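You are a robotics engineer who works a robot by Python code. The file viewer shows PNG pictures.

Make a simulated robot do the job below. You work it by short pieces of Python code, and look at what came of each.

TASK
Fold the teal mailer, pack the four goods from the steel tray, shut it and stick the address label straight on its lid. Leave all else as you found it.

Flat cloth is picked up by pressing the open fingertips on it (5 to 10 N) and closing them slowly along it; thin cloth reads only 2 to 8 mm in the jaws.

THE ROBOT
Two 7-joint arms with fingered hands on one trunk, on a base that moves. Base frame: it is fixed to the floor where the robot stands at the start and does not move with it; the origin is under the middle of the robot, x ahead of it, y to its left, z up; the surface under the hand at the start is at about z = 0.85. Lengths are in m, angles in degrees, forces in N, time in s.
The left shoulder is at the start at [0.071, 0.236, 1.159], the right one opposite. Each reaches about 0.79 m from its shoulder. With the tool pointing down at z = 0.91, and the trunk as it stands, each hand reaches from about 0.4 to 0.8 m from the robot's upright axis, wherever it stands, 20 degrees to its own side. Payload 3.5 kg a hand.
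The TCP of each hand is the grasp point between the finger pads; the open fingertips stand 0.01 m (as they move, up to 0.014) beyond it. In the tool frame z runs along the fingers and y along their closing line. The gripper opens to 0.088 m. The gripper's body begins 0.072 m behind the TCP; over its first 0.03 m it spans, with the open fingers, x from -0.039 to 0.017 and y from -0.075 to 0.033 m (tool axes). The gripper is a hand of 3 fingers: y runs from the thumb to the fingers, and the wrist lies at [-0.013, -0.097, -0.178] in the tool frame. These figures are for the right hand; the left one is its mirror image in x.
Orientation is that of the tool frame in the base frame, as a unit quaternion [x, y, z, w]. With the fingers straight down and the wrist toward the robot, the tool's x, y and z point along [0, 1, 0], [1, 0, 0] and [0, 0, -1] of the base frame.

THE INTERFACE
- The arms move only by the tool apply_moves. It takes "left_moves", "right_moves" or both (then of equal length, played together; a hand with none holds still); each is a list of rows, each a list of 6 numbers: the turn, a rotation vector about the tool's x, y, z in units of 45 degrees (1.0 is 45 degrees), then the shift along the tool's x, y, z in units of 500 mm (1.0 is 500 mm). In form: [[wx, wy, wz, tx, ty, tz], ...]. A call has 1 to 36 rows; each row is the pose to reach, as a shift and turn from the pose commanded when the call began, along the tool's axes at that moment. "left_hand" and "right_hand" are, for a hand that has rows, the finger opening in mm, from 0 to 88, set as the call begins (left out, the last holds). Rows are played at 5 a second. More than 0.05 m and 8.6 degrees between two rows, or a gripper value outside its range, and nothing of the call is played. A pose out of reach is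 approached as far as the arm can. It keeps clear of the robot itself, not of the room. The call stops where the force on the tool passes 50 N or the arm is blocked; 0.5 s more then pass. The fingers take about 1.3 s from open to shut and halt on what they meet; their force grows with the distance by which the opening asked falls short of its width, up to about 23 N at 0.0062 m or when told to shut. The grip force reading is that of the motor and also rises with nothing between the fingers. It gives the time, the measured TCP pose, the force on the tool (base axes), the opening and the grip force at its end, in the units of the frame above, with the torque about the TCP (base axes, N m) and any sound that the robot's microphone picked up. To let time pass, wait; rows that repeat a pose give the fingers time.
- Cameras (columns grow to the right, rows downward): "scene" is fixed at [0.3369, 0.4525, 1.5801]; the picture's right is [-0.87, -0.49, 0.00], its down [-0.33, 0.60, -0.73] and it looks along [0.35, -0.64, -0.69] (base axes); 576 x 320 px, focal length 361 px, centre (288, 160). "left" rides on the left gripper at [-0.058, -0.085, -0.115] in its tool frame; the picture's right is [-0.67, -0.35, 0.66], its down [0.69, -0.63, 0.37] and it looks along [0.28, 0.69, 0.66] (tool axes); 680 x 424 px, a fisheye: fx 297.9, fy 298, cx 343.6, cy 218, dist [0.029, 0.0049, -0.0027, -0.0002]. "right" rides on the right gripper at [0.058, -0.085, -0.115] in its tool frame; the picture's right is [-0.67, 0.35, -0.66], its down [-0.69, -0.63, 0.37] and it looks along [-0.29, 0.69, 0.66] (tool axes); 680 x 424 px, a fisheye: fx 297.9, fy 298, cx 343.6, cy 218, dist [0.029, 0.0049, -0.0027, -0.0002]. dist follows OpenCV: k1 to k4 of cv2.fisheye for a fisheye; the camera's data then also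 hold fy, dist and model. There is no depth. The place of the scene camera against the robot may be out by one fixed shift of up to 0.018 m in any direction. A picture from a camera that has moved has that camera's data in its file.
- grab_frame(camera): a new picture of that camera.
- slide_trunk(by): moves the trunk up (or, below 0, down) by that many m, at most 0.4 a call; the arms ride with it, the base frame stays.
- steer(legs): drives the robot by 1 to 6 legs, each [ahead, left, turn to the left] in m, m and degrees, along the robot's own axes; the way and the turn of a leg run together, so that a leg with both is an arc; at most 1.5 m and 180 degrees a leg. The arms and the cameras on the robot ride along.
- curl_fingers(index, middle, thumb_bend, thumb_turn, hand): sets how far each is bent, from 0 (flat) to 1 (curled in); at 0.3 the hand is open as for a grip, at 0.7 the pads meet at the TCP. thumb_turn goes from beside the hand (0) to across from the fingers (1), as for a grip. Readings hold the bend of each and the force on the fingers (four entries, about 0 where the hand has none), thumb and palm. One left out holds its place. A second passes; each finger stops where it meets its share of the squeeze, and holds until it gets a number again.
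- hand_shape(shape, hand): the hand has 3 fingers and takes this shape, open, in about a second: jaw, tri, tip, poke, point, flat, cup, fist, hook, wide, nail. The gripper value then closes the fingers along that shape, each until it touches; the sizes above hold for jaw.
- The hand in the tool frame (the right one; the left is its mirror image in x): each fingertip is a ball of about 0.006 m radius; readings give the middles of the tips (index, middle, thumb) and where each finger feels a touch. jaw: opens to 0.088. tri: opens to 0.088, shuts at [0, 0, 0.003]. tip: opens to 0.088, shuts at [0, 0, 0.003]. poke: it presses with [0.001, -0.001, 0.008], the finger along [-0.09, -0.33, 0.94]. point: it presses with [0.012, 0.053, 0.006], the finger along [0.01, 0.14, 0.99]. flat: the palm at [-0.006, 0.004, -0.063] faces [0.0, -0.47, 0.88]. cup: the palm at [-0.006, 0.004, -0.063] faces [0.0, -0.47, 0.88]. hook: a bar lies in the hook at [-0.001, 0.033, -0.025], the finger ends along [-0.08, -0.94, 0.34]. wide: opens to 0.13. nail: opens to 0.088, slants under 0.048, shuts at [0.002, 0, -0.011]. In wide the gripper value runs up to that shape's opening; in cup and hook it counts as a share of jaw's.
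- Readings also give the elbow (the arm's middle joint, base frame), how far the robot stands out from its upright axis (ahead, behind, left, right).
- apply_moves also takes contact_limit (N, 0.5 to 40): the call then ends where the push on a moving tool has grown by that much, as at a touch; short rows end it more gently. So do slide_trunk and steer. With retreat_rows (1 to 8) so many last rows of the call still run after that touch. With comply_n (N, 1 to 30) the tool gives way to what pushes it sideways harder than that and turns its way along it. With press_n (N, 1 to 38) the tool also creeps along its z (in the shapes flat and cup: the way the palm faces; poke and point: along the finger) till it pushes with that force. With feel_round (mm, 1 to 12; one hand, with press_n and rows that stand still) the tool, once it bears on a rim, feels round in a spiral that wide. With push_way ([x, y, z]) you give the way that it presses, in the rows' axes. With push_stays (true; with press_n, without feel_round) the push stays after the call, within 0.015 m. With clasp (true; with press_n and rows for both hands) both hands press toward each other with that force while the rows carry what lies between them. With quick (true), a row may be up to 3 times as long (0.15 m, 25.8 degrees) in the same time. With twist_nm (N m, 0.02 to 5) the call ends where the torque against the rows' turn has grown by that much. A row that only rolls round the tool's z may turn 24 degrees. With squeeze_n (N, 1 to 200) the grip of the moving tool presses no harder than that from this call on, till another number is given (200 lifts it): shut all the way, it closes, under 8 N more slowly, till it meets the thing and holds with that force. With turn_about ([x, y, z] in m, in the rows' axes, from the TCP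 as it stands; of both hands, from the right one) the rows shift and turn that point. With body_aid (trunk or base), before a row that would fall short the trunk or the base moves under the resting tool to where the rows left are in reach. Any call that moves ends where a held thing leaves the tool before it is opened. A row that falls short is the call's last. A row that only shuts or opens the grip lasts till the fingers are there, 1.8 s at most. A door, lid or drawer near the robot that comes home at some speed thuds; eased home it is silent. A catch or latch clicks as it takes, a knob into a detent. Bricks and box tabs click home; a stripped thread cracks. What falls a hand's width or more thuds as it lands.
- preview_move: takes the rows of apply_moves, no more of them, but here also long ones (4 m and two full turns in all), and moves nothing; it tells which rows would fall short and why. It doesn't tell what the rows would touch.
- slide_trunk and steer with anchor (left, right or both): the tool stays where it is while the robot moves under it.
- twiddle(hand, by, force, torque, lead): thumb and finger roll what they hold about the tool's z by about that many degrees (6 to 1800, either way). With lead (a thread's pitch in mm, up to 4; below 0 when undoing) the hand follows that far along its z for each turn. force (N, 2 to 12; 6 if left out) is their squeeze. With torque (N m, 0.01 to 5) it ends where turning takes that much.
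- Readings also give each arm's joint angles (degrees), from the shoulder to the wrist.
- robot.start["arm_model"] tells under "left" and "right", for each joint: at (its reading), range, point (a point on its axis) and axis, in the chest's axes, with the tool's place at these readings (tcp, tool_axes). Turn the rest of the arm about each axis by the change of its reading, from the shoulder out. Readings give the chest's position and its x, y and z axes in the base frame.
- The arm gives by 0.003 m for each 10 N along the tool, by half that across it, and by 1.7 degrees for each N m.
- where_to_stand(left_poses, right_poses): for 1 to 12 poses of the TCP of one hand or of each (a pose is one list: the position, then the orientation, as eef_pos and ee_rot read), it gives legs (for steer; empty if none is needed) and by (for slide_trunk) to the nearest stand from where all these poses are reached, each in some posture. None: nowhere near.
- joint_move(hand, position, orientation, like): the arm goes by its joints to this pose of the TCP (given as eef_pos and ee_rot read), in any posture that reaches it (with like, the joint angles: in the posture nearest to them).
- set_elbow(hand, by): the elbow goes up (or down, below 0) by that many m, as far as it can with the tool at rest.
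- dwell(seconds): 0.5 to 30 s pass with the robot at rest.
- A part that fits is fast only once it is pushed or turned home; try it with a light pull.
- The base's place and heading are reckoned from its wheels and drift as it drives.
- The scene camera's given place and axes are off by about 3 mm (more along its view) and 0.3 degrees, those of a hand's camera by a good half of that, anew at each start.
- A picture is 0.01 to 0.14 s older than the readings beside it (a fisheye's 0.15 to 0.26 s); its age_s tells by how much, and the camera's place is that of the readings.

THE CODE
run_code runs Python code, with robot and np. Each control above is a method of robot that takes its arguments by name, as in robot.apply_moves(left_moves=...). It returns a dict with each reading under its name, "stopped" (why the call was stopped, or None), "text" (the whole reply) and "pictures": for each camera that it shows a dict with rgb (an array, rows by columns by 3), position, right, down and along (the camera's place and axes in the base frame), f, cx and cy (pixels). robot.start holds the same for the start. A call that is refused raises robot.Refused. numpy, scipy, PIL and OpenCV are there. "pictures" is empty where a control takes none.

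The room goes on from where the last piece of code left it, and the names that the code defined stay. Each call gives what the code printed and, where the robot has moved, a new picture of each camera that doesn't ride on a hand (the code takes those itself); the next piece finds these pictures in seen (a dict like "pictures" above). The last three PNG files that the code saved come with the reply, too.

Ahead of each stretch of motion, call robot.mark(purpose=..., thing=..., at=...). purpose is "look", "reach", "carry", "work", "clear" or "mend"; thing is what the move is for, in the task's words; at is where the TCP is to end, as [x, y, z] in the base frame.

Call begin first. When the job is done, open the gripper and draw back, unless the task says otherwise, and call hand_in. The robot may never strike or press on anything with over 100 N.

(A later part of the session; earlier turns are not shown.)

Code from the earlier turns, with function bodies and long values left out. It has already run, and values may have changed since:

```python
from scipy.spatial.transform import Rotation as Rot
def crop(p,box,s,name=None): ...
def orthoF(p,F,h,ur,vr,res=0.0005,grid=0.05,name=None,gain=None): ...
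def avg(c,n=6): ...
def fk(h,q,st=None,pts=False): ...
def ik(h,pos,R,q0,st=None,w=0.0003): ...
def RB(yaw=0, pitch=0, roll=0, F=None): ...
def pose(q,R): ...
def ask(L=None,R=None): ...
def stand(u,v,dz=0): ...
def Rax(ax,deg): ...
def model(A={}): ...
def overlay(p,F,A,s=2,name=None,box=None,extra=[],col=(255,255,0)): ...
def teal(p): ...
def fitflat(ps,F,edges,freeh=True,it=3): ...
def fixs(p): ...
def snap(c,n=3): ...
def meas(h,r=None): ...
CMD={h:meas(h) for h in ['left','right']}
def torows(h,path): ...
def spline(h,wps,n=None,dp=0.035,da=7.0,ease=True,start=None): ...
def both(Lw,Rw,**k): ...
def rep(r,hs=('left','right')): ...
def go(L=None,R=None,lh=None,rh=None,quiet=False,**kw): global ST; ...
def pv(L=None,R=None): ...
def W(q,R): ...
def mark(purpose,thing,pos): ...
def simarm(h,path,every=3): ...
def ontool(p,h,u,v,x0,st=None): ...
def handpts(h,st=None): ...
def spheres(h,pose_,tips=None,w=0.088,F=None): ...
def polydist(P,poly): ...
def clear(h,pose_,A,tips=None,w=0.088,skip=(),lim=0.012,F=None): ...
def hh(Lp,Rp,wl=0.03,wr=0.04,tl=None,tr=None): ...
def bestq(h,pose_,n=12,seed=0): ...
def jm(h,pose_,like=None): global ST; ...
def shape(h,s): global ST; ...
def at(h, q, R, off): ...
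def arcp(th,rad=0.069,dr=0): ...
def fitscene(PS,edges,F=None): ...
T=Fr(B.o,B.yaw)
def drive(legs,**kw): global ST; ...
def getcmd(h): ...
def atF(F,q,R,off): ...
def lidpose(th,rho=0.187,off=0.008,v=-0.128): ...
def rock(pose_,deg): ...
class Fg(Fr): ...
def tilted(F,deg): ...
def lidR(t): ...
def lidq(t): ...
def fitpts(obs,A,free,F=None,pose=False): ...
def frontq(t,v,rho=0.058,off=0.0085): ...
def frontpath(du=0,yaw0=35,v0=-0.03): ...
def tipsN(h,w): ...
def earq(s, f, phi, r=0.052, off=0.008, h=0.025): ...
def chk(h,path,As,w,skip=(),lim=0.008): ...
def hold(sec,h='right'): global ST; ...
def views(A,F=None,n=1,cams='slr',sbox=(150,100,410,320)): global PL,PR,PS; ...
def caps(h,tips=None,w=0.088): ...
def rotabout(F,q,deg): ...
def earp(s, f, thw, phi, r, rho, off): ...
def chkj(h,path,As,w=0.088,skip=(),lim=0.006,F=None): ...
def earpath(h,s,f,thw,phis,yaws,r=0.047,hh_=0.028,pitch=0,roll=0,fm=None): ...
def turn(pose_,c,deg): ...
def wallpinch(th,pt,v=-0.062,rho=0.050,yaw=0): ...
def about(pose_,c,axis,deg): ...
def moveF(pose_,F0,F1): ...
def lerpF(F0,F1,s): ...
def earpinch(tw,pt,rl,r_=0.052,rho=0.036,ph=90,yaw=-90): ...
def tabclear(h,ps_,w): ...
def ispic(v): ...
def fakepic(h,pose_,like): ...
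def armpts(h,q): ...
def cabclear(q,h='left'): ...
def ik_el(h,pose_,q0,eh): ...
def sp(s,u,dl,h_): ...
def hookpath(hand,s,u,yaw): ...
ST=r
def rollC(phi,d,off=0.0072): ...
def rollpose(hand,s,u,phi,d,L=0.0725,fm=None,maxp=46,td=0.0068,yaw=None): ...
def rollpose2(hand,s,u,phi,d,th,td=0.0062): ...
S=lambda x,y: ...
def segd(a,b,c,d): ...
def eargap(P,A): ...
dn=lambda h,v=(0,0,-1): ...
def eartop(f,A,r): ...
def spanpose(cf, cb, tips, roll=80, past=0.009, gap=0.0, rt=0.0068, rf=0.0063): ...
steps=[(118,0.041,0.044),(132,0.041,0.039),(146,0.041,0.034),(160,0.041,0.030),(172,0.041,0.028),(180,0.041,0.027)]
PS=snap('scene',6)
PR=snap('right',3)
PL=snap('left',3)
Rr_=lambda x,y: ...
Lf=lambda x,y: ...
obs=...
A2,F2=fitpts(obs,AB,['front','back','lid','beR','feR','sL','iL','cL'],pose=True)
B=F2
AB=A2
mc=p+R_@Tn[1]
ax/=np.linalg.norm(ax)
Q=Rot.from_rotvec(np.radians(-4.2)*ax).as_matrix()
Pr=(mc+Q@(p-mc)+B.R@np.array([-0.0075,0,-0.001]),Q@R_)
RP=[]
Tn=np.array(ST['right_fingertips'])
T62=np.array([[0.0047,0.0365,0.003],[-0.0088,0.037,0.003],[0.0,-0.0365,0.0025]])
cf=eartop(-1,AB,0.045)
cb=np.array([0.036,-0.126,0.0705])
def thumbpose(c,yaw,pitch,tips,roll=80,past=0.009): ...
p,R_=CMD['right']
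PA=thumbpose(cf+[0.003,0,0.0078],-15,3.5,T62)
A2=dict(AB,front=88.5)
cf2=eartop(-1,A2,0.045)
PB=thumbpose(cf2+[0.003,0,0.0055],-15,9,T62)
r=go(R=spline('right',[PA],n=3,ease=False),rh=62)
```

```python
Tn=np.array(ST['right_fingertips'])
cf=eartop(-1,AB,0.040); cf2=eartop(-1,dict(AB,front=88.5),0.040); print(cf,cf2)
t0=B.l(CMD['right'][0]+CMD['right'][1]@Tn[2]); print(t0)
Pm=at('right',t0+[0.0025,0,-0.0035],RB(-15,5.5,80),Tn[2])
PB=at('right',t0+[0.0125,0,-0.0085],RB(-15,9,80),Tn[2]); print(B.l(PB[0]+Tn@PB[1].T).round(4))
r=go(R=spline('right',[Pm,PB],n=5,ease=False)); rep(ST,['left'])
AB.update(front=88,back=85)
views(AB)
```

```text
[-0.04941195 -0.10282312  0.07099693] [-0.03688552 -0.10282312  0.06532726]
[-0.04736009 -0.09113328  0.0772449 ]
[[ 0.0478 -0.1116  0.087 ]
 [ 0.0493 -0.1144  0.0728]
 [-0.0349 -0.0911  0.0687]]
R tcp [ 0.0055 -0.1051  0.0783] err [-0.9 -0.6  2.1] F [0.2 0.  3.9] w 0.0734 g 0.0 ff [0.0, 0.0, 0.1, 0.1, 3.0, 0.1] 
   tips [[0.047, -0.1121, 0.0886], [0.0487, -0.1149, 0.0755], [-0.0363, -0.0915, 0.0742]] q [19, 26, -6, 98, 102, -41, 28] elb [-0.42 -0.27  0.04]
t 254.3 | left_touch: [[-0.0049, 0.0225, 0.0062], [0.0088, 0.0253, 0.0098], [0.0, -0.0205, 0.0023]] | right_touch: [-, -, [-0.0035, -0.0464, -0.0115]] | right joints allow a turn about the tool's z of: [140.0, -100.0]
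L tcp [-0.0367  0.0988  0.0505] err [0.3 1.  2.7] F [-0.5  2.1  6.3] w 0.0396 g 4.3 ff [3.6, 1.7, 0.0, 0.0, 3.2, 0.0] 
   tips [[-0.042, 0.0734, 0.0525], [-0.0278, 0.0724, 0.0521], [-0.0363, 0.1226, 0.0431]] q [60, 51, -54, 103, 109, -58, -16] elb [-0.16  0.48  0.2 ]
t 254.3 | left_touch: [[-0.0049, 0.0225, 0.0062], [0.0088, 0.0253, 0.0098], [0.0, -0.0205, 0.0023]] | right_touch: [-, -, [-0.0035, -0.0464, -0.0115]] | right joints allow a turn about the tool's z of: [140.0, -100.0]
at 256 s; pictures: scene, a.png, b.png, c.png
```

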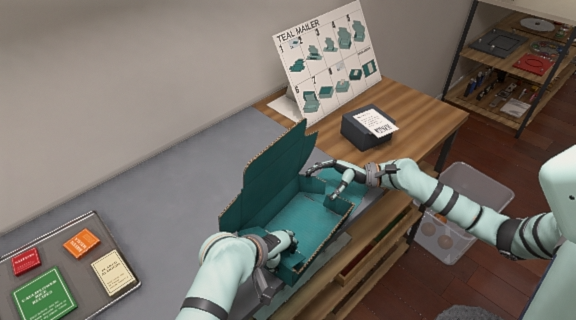

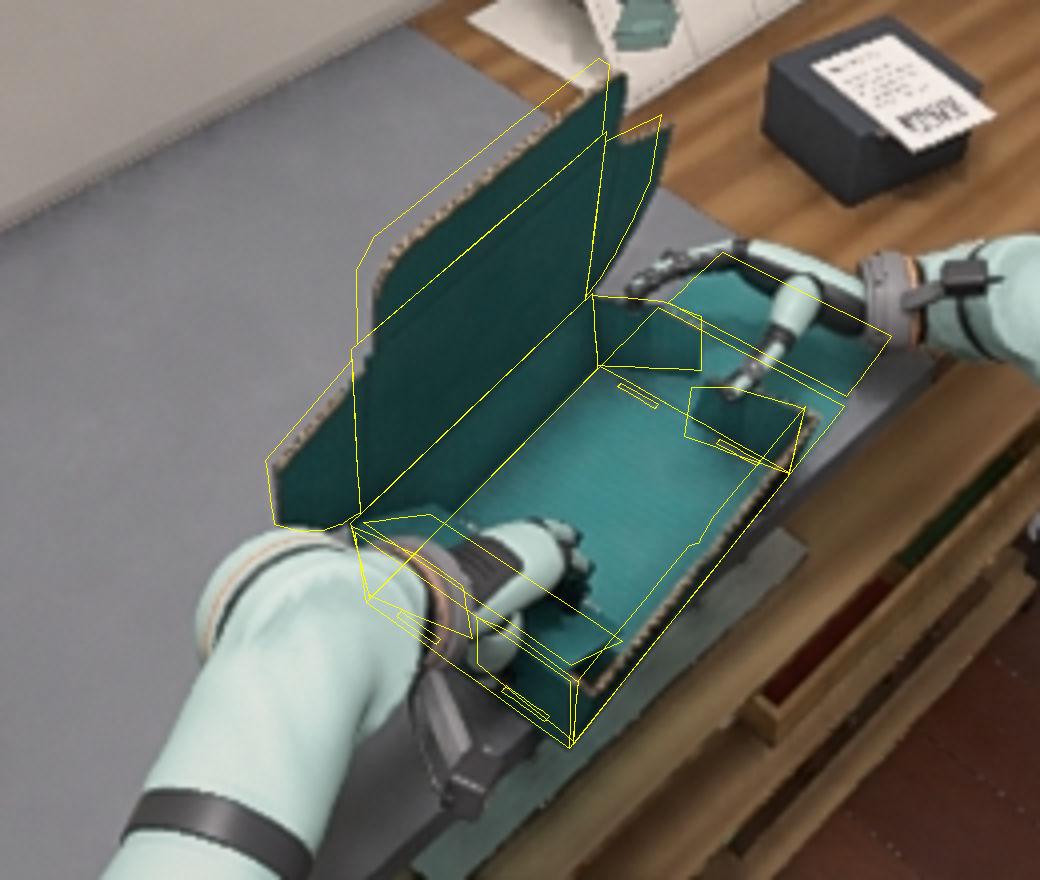

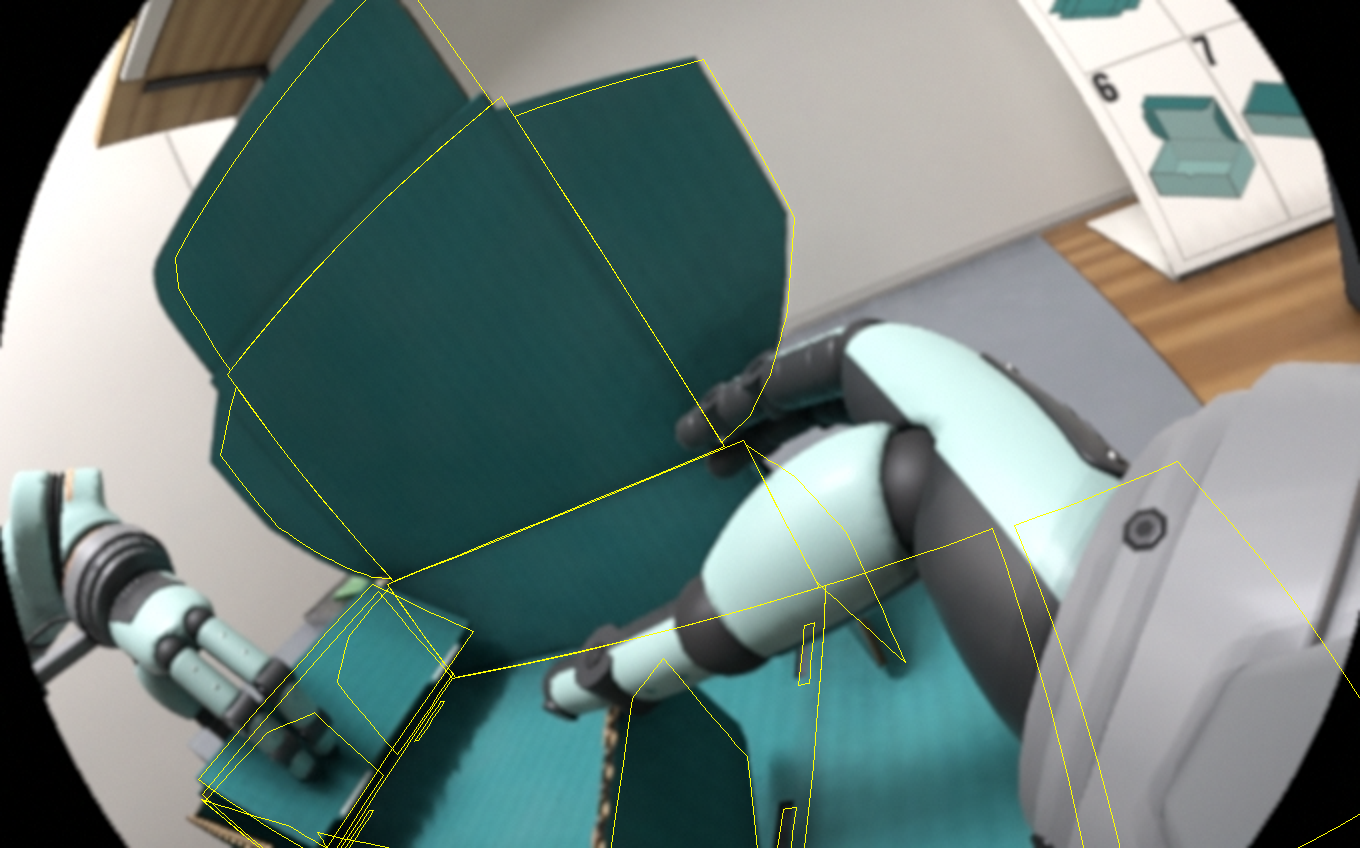

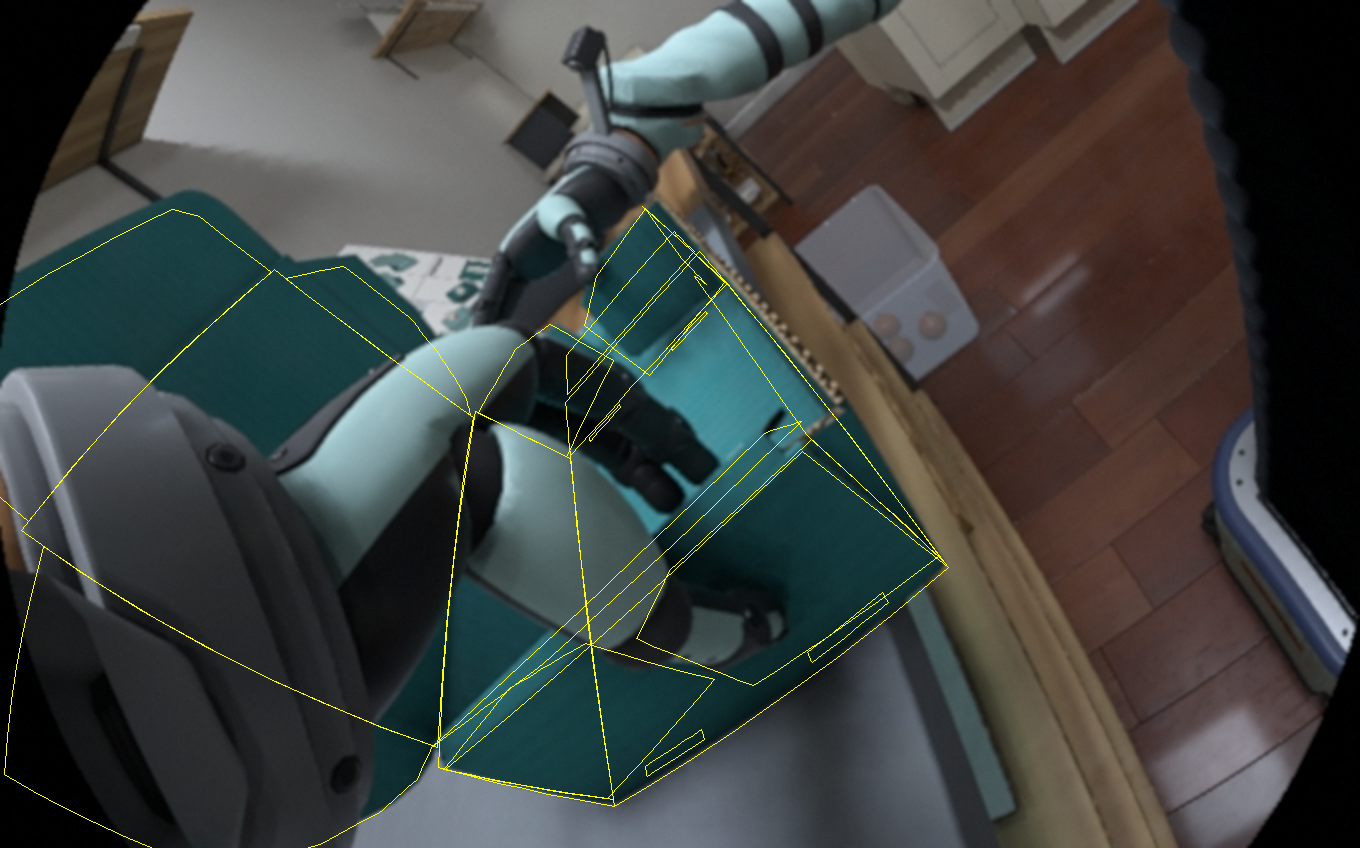

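```python
getcmd('right')
t0=B.l(CMD['right'][0]+CMD['right'][1]@Tn[2]); print(t0)
Pm=at('right',t0+[0.000,0,-0.003],RB(-15,12,80),Tn[2])
PB=at('right',t0+[0.007,0,-0.006],RB(-15,15,80),Tn[2]); print(B.l(PB[0]+Tn@PB[1].T).round(4),tabclear('right',PB,0.073))
mark('work','teal mailer front wall',PB[0])
r=go(R=spline('right',[Pm,PB],n=6,ease=False),press_n=9,push_way=dn('right'),push_stays=True); rep(ST,['left'])
views(AB,cams='sl')
```

```text
right cmd-meas [ 0.9  0.3 -3.1]
[-0.03493482 -0.091527    0.0682448 ]
[[ 0.0524 -0.1114  0.0893]
 [ 0.0554 -0.1146  0.0754]
 [-0.0279 -0.0915  0.0622]] (np.float64(0.011), 'wrist')
R tcp [ 0.0134 -0.1041  0.077 ] err [0. 0. 0.] F [0.5 1.1 4.4] w 0.0737 g 0.2 ff [0.1, 0.0, 0.0, 0.0, 4.0, 0.0] 
   tips [[0.0535, -0.1109, 0.092], [0.0565, -0.1142, 0.0793], [-0.028, -0.0926, 0.0596]] q [19, 22, -3, 95, 106, -42, 16] elb [-0.42 -0.25  0.03]
t 259.5 | left_touch: [[-0.0045, 0.0214, 0.0064], -, [0.0009, -0.0191, 0.0044]] | right_touch: [-, -, [-0.0092, -0.049, -0.0103]] | right joints allow a turn about the tool's z of: [150.0, -100.0]
L tcp [-0.0362  0.0979  0.0476] err [ 0.8  0.1 -0.2] F [-0.9  0.5  1. ] w 0.0382 g 1.5 ff [1.2, 0.3, 0.0, 0.1, 1.1, 0.0] 
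   tips [[-0.0415, 0.0725, 0.0495], [-0.0273, 0.0714, 0.0492], [-0.0356, 0.1221, 0.0401]] q [60, 51, -54, 103, 109, -58, -16] elb [-0.16  0.48  0.2 ]
t 259.5 | left_touch: [[-0.0045, 0.0214, 0.0064], -, [0.0009, -0.0191, 0.0044]] | right_touch: [-, -, [-0.0092, -0.049, -0.0103]] | right joints allow a turn about the tool's z of: [150.0, -100.0]
at 260 s; pictures: scene, a.png, c.png
```

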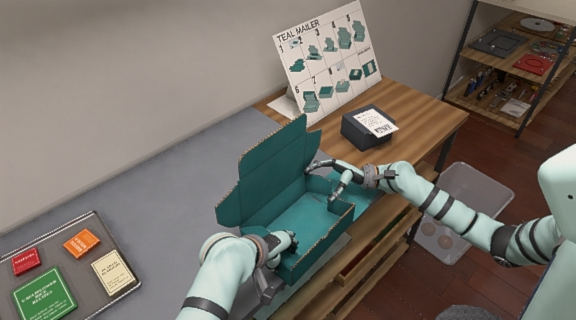

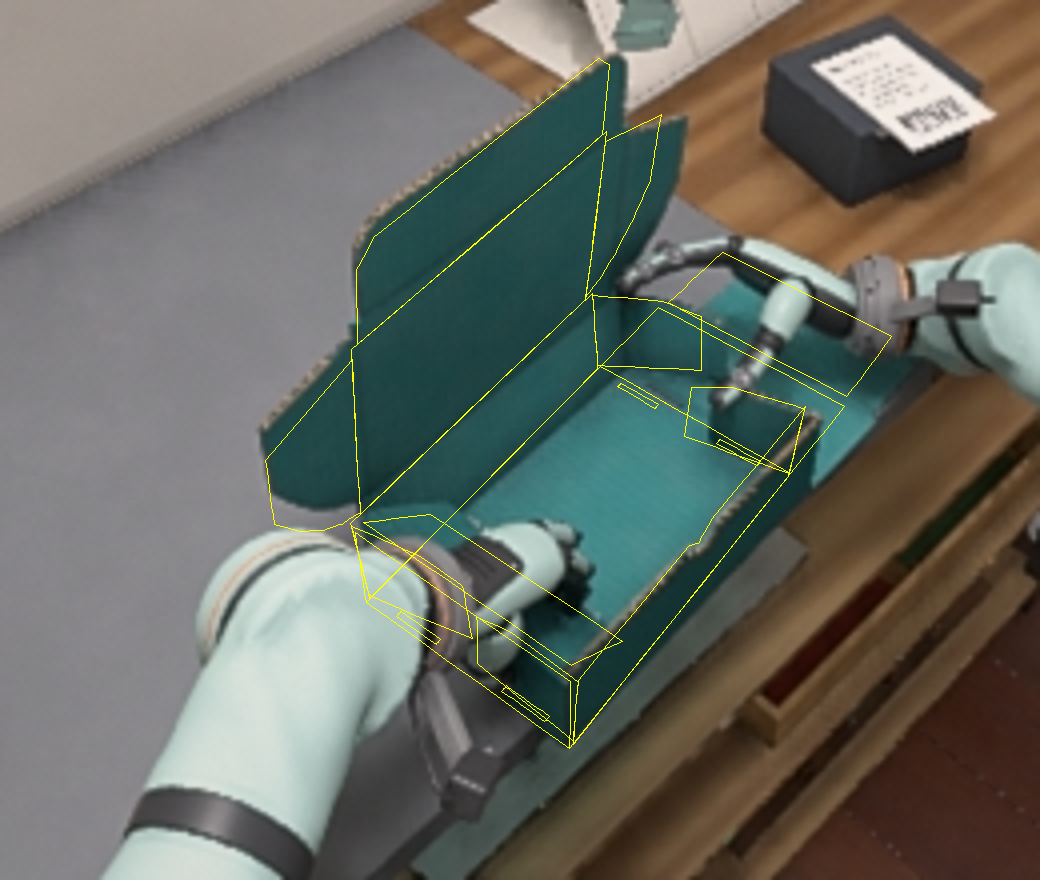

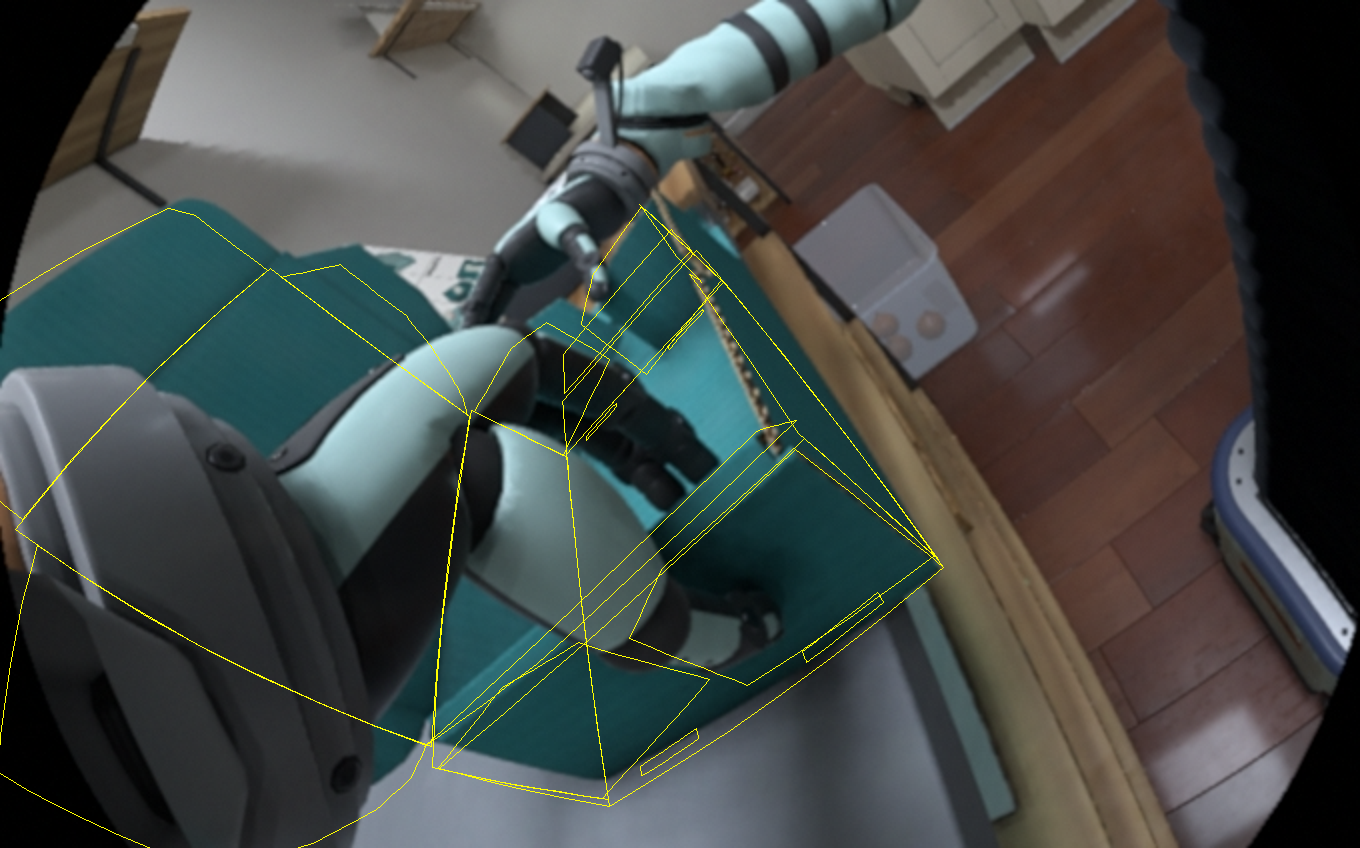

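```python
PS=snap('scene',5); PR=snap('right',2); PL=snap('left',2)
crop(PS,(190,100,390,300),6,'a.png'); crop(PR,(60,140,480,424),3,'b.png'); crop(PL,(200,80,520,424),3.5,'c.png')
```

```text
at 260 s; pictures: a.png, b.png, c.png
```

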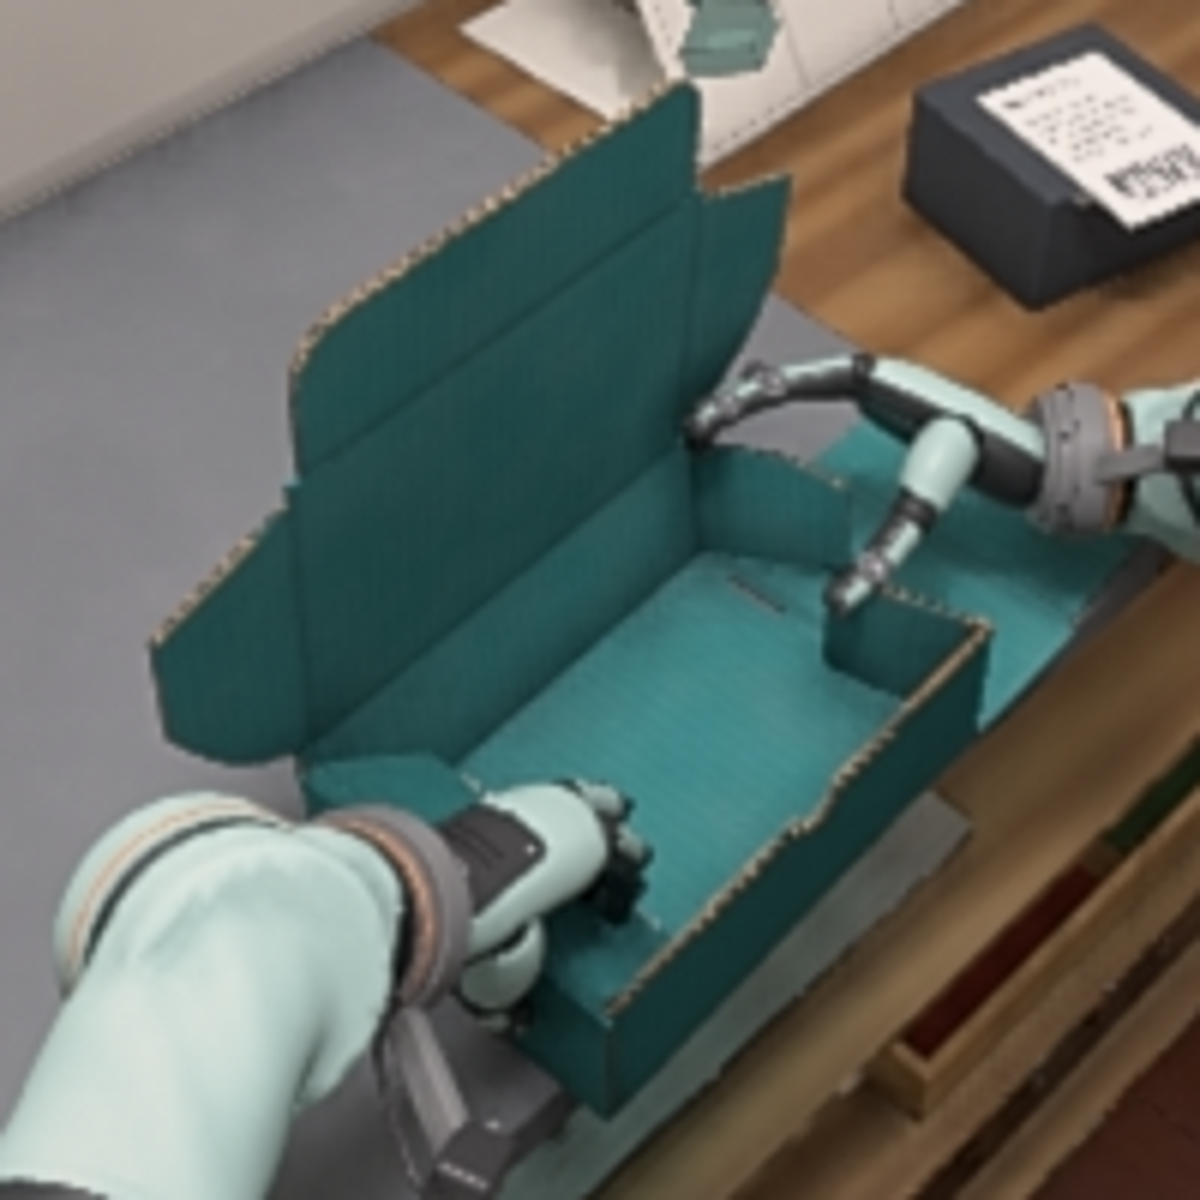

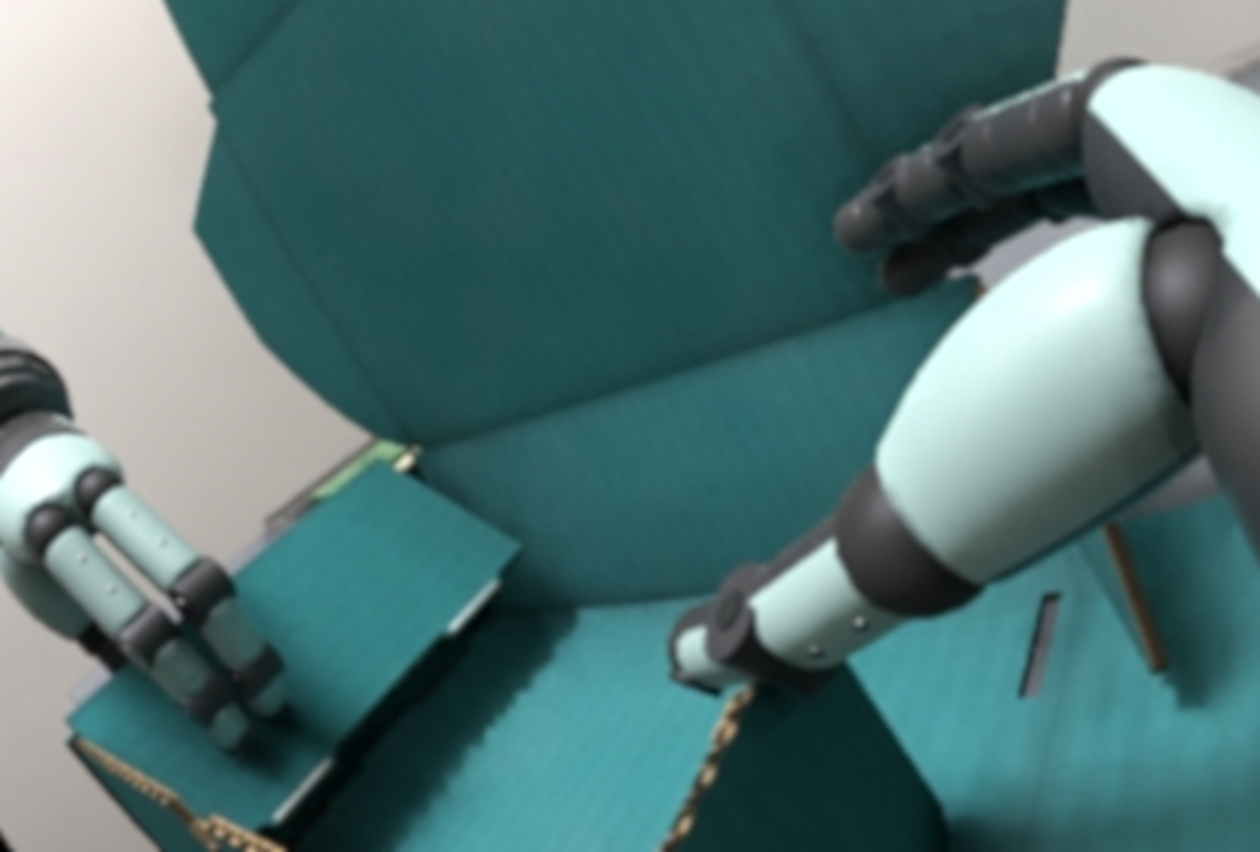

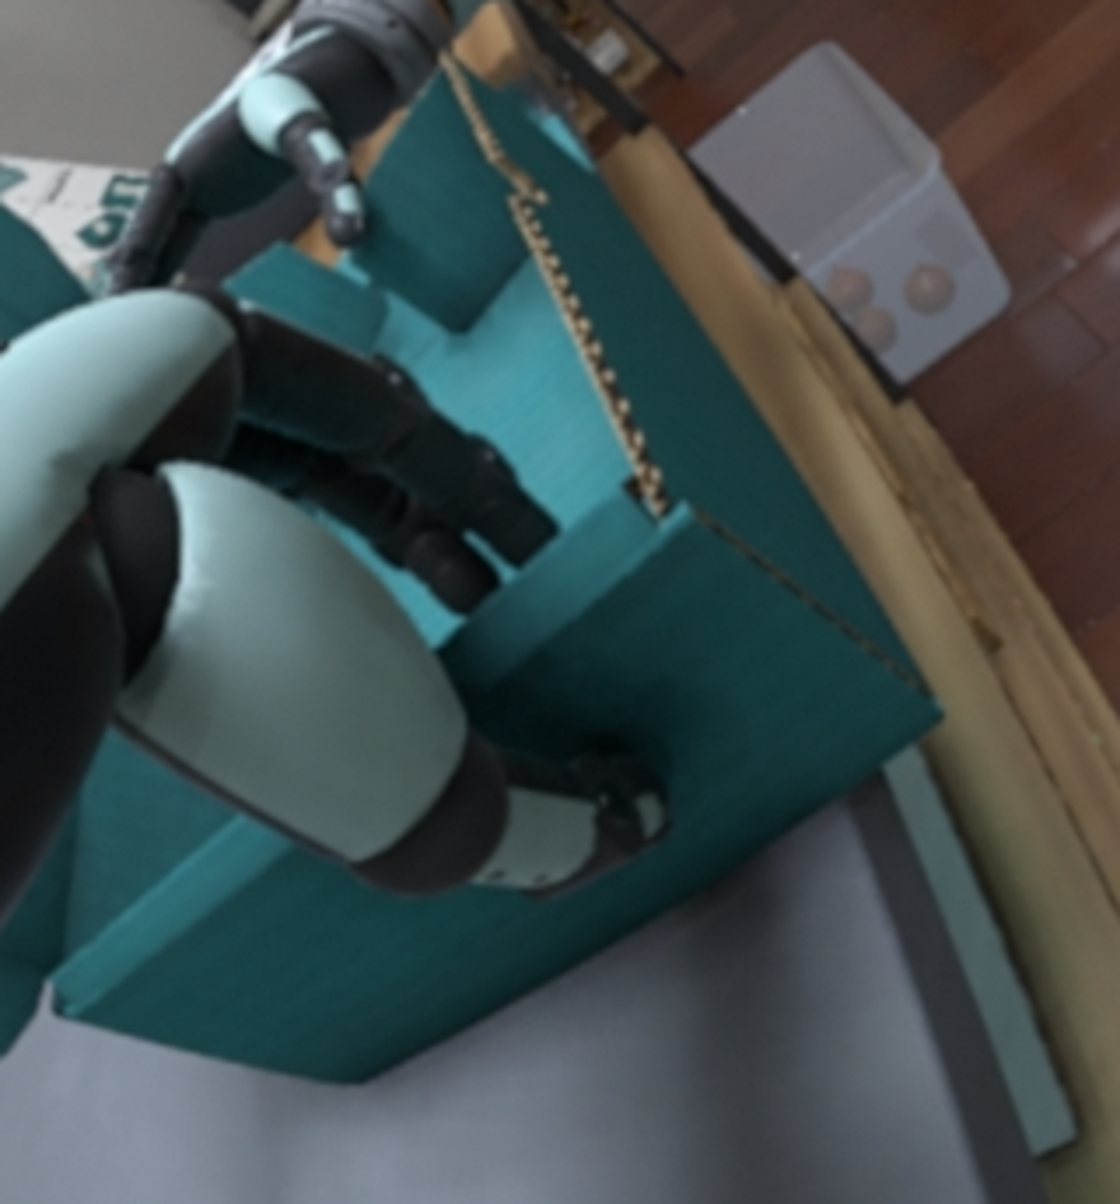

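```python
Rr_=lambda x,y:(60+x/3,140+y/3); Lf=lambda x,y:(200+x/3.5,80+y/3.5)
obs=[(PS,'base',1,*S(700,552)),(PS,'base',3,*S(607,1118)),(PS,'base',0,*S(980,735)),(PS,'front',5,*S(612,1012)),(PS,'front',1,*S(985,625)),(PS,'back',2,*S(298,755)),
(PS,'beR',2,*S(848,487)),(PS,'flR',5,*S(792,176)),(PS,'flL',5,*S(152,643)),(PS,'lid',1,*S(700,193)),(PS,'iL',2,*S(432,755)),
(PR,'iL',2,*Rr_(522,545)),(PR,'iL',0,*Rr_(68,718)),(PR,'iL',3,*Rr_(382,460)),(PR,'back',2,*Rr_(418,448)),(PR,'beR',1,*Rr_(1160,672)),
(PL,'base',3,*Lf(942,714)),(PL,'base',2,*Lf(358,1082)),(PL,'front',1,*Lf(445,55)),(PL,'front',5,*Lf(662,512)),(PL,'feR',1,*Lf(462,335)),(PL,'sL',1,*Lf(690,505)),(PL,'sL',2,*Lf(68,1015))]
A2,F2=fitpts(obs,AB,['front','back','lid','beR','feR','sL','iL','cL'],pose=True)
B=F2; AB=A2
print(T.l(B.o),B.yaw-T.yaw); rep(ST)
overlay(PS,B,AB,4,'a.png',box=(150,100,410,320));overlay(PL,B,AB,2,'c.png')
```

```text
{'front': np.float64(92.1), 'back': np.float64(79.9), 'lid': np.float64(13.7), 'beR': np.float64(65.1), 'feR': np.float64(95.9), 'sL': np.float64(90.4), 'iL': np.float64(129.8), 'cL': np.float64(29.3), 'du': np.float64(-7.2), 'dv': np.float64(-5.0), 'dyaw': np.float64(-4.5)} res mm [2. 0. 1. 1. 1. 2. 0. 1. 2. 0. 1. 0. 1. 2. 0. 2. 1. 1. 0. 1. 0. 1. 0. 1.
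 1. 1. 1. 0. 0. 3. 0. 3. 0. 2. 1. 1. 1. 1. 1. 1. 0. 0. 1. 2. 0. 0.]
[-0.13116919 -0.02728645  0.        ] 3.5693112318934794
L tcp [-0.037   0.1003  0.0476] err [ 0.8  0.2 -0.2] F [-0.9  0.4  1. ] w 0.0382 g 1.5 ff [1.2, 0.3, 0.0, 0.1, 1.1, 0.0] 
   tips [[-0.0403, 0.0745, 0.0495], [-0.0261, 0.0746, 0.0492], [-0.0384, 0.1244, 0.0401]] q [60, 51, -54, 103, 109, -58, -16] elb [-0.19  0.47  0.2 ]
R tcp [ 0.0284 -0.0971  0.077 ] err [0. 0. 0.] F [0.4 1.1 4.4] w 0.0737 g 0.2 ff [0.1, 0.0, 0.0, 0.0, 4.0, 0.0] 
   tips [[0.0689, -0.1007, 0.092], [0.0722, -0.1038, 0.0793], [-0.0138, -0.0889, 0.0596]] q [19, 22, -3, 95, 106, -42, 16] elb [-0.39 -0.28  0.03]
t 259.5 | left_touch: [[-0.0045, 0.0214, 0.0064], -, [0.0009, -0.0191, 0.0044]] | right_touch: [-, -, [-0.0092, -0.049, -0.0103]] | right joints allow a turn about the tool's z of: [150.0, -100.0]
at 260 s; pictures: a.png, c.png
```

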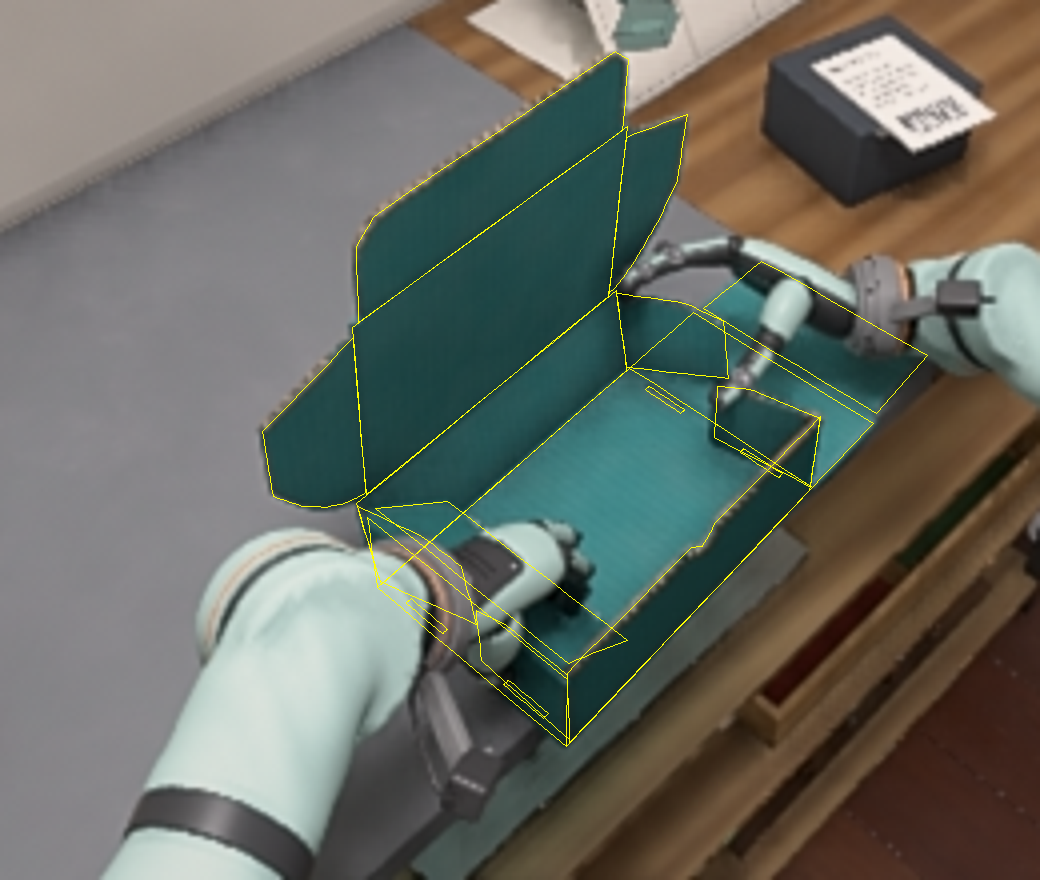

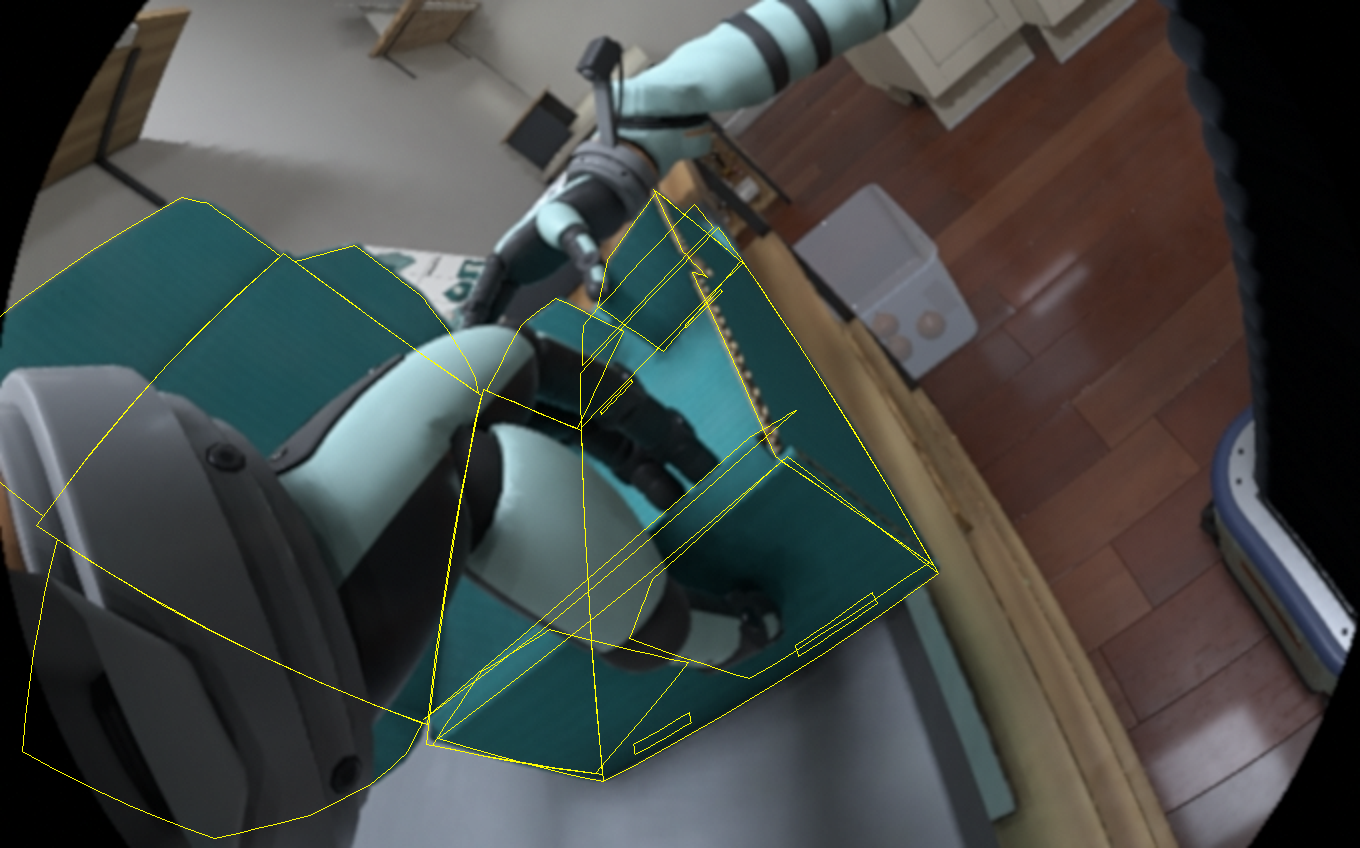

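```python
getcmd('left')
RP=[]
for ph,d,th in steps:
    P,L_,pt=rollpose2('left',1,-0.036,ph,d,th,td=0.0078); RP.append((P,L_))
mark('work','teal mailer left inner wall',RP[2][0][0])
r=go(L=spline('left',[RP[2][0]],n=4,ease=False),lh=round(RP[2][1]*1000-13),contact_limit=14); rep(ST,['right'])
AB.update(sL=90,iL=146,cL=46)
views(AB,n=1)
```

```text
left cmd-meas [-0.7  0.1  0.4]
L tcp [-0.038   0.1006  0.042 ] err [-1.  -0.3  1.1] F [0.2 1.  4.1] w 0.0285 g 1.5 ff [2.0, 0.2, 0.0, 0.1, 2.1, 0.1] 
   tips [[-0.0432, 0.0793, 0.0415], [-0.0291, 0.0781, 0.0417], [-0.0382, 0.119, 0.037]] q [62, 49, -56, 100, 112, -62, -19] elb [-0.19  0.46  0.21]
t 261.2 | left_touch: [[-0.0051, 0.0168, 0.007], -, [0.0003, -0.0144, 0.0035]] | right_touch: [-, [-0.0105, 0.0552, -0.0083], [-0.0022, -0.0464, -0.011]] | left joints allow a turn about the tool's z of: [230.0, -120.0]
R tcp [ 0.0292 -0.0988  0.0667] err [  0.8  -1.8 -10.3] F [1.1 0.5 7.3] w 0.0736 g 0.0 ff [0.0, 1.1, 0.0, 0.0, 6.3, 0.0] 
   tips [[0.0697, -0.1025, 0.0817], [0.0718, -0.1046, 0.0684], [-0.0105, -0.0879, 0.0592]] q [19, 21, -2, 93, 108, -43, 12] elb [-0.38 -0.27  0.03]
t 261.2 | left_touch: [[-0.0051, 0.0168, 0.007], -, [0.0003, -0.0144, 0.0035]] | right_touch: [-, [-0.0105, 0.0552, -0.0083], [-0.0022, -0.0464, -0.011]] | left joints allow a turn about the tool's z of: [230.0, -120.0]
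at 261 s; pictures: scene, a.png, b.png, c.png
```

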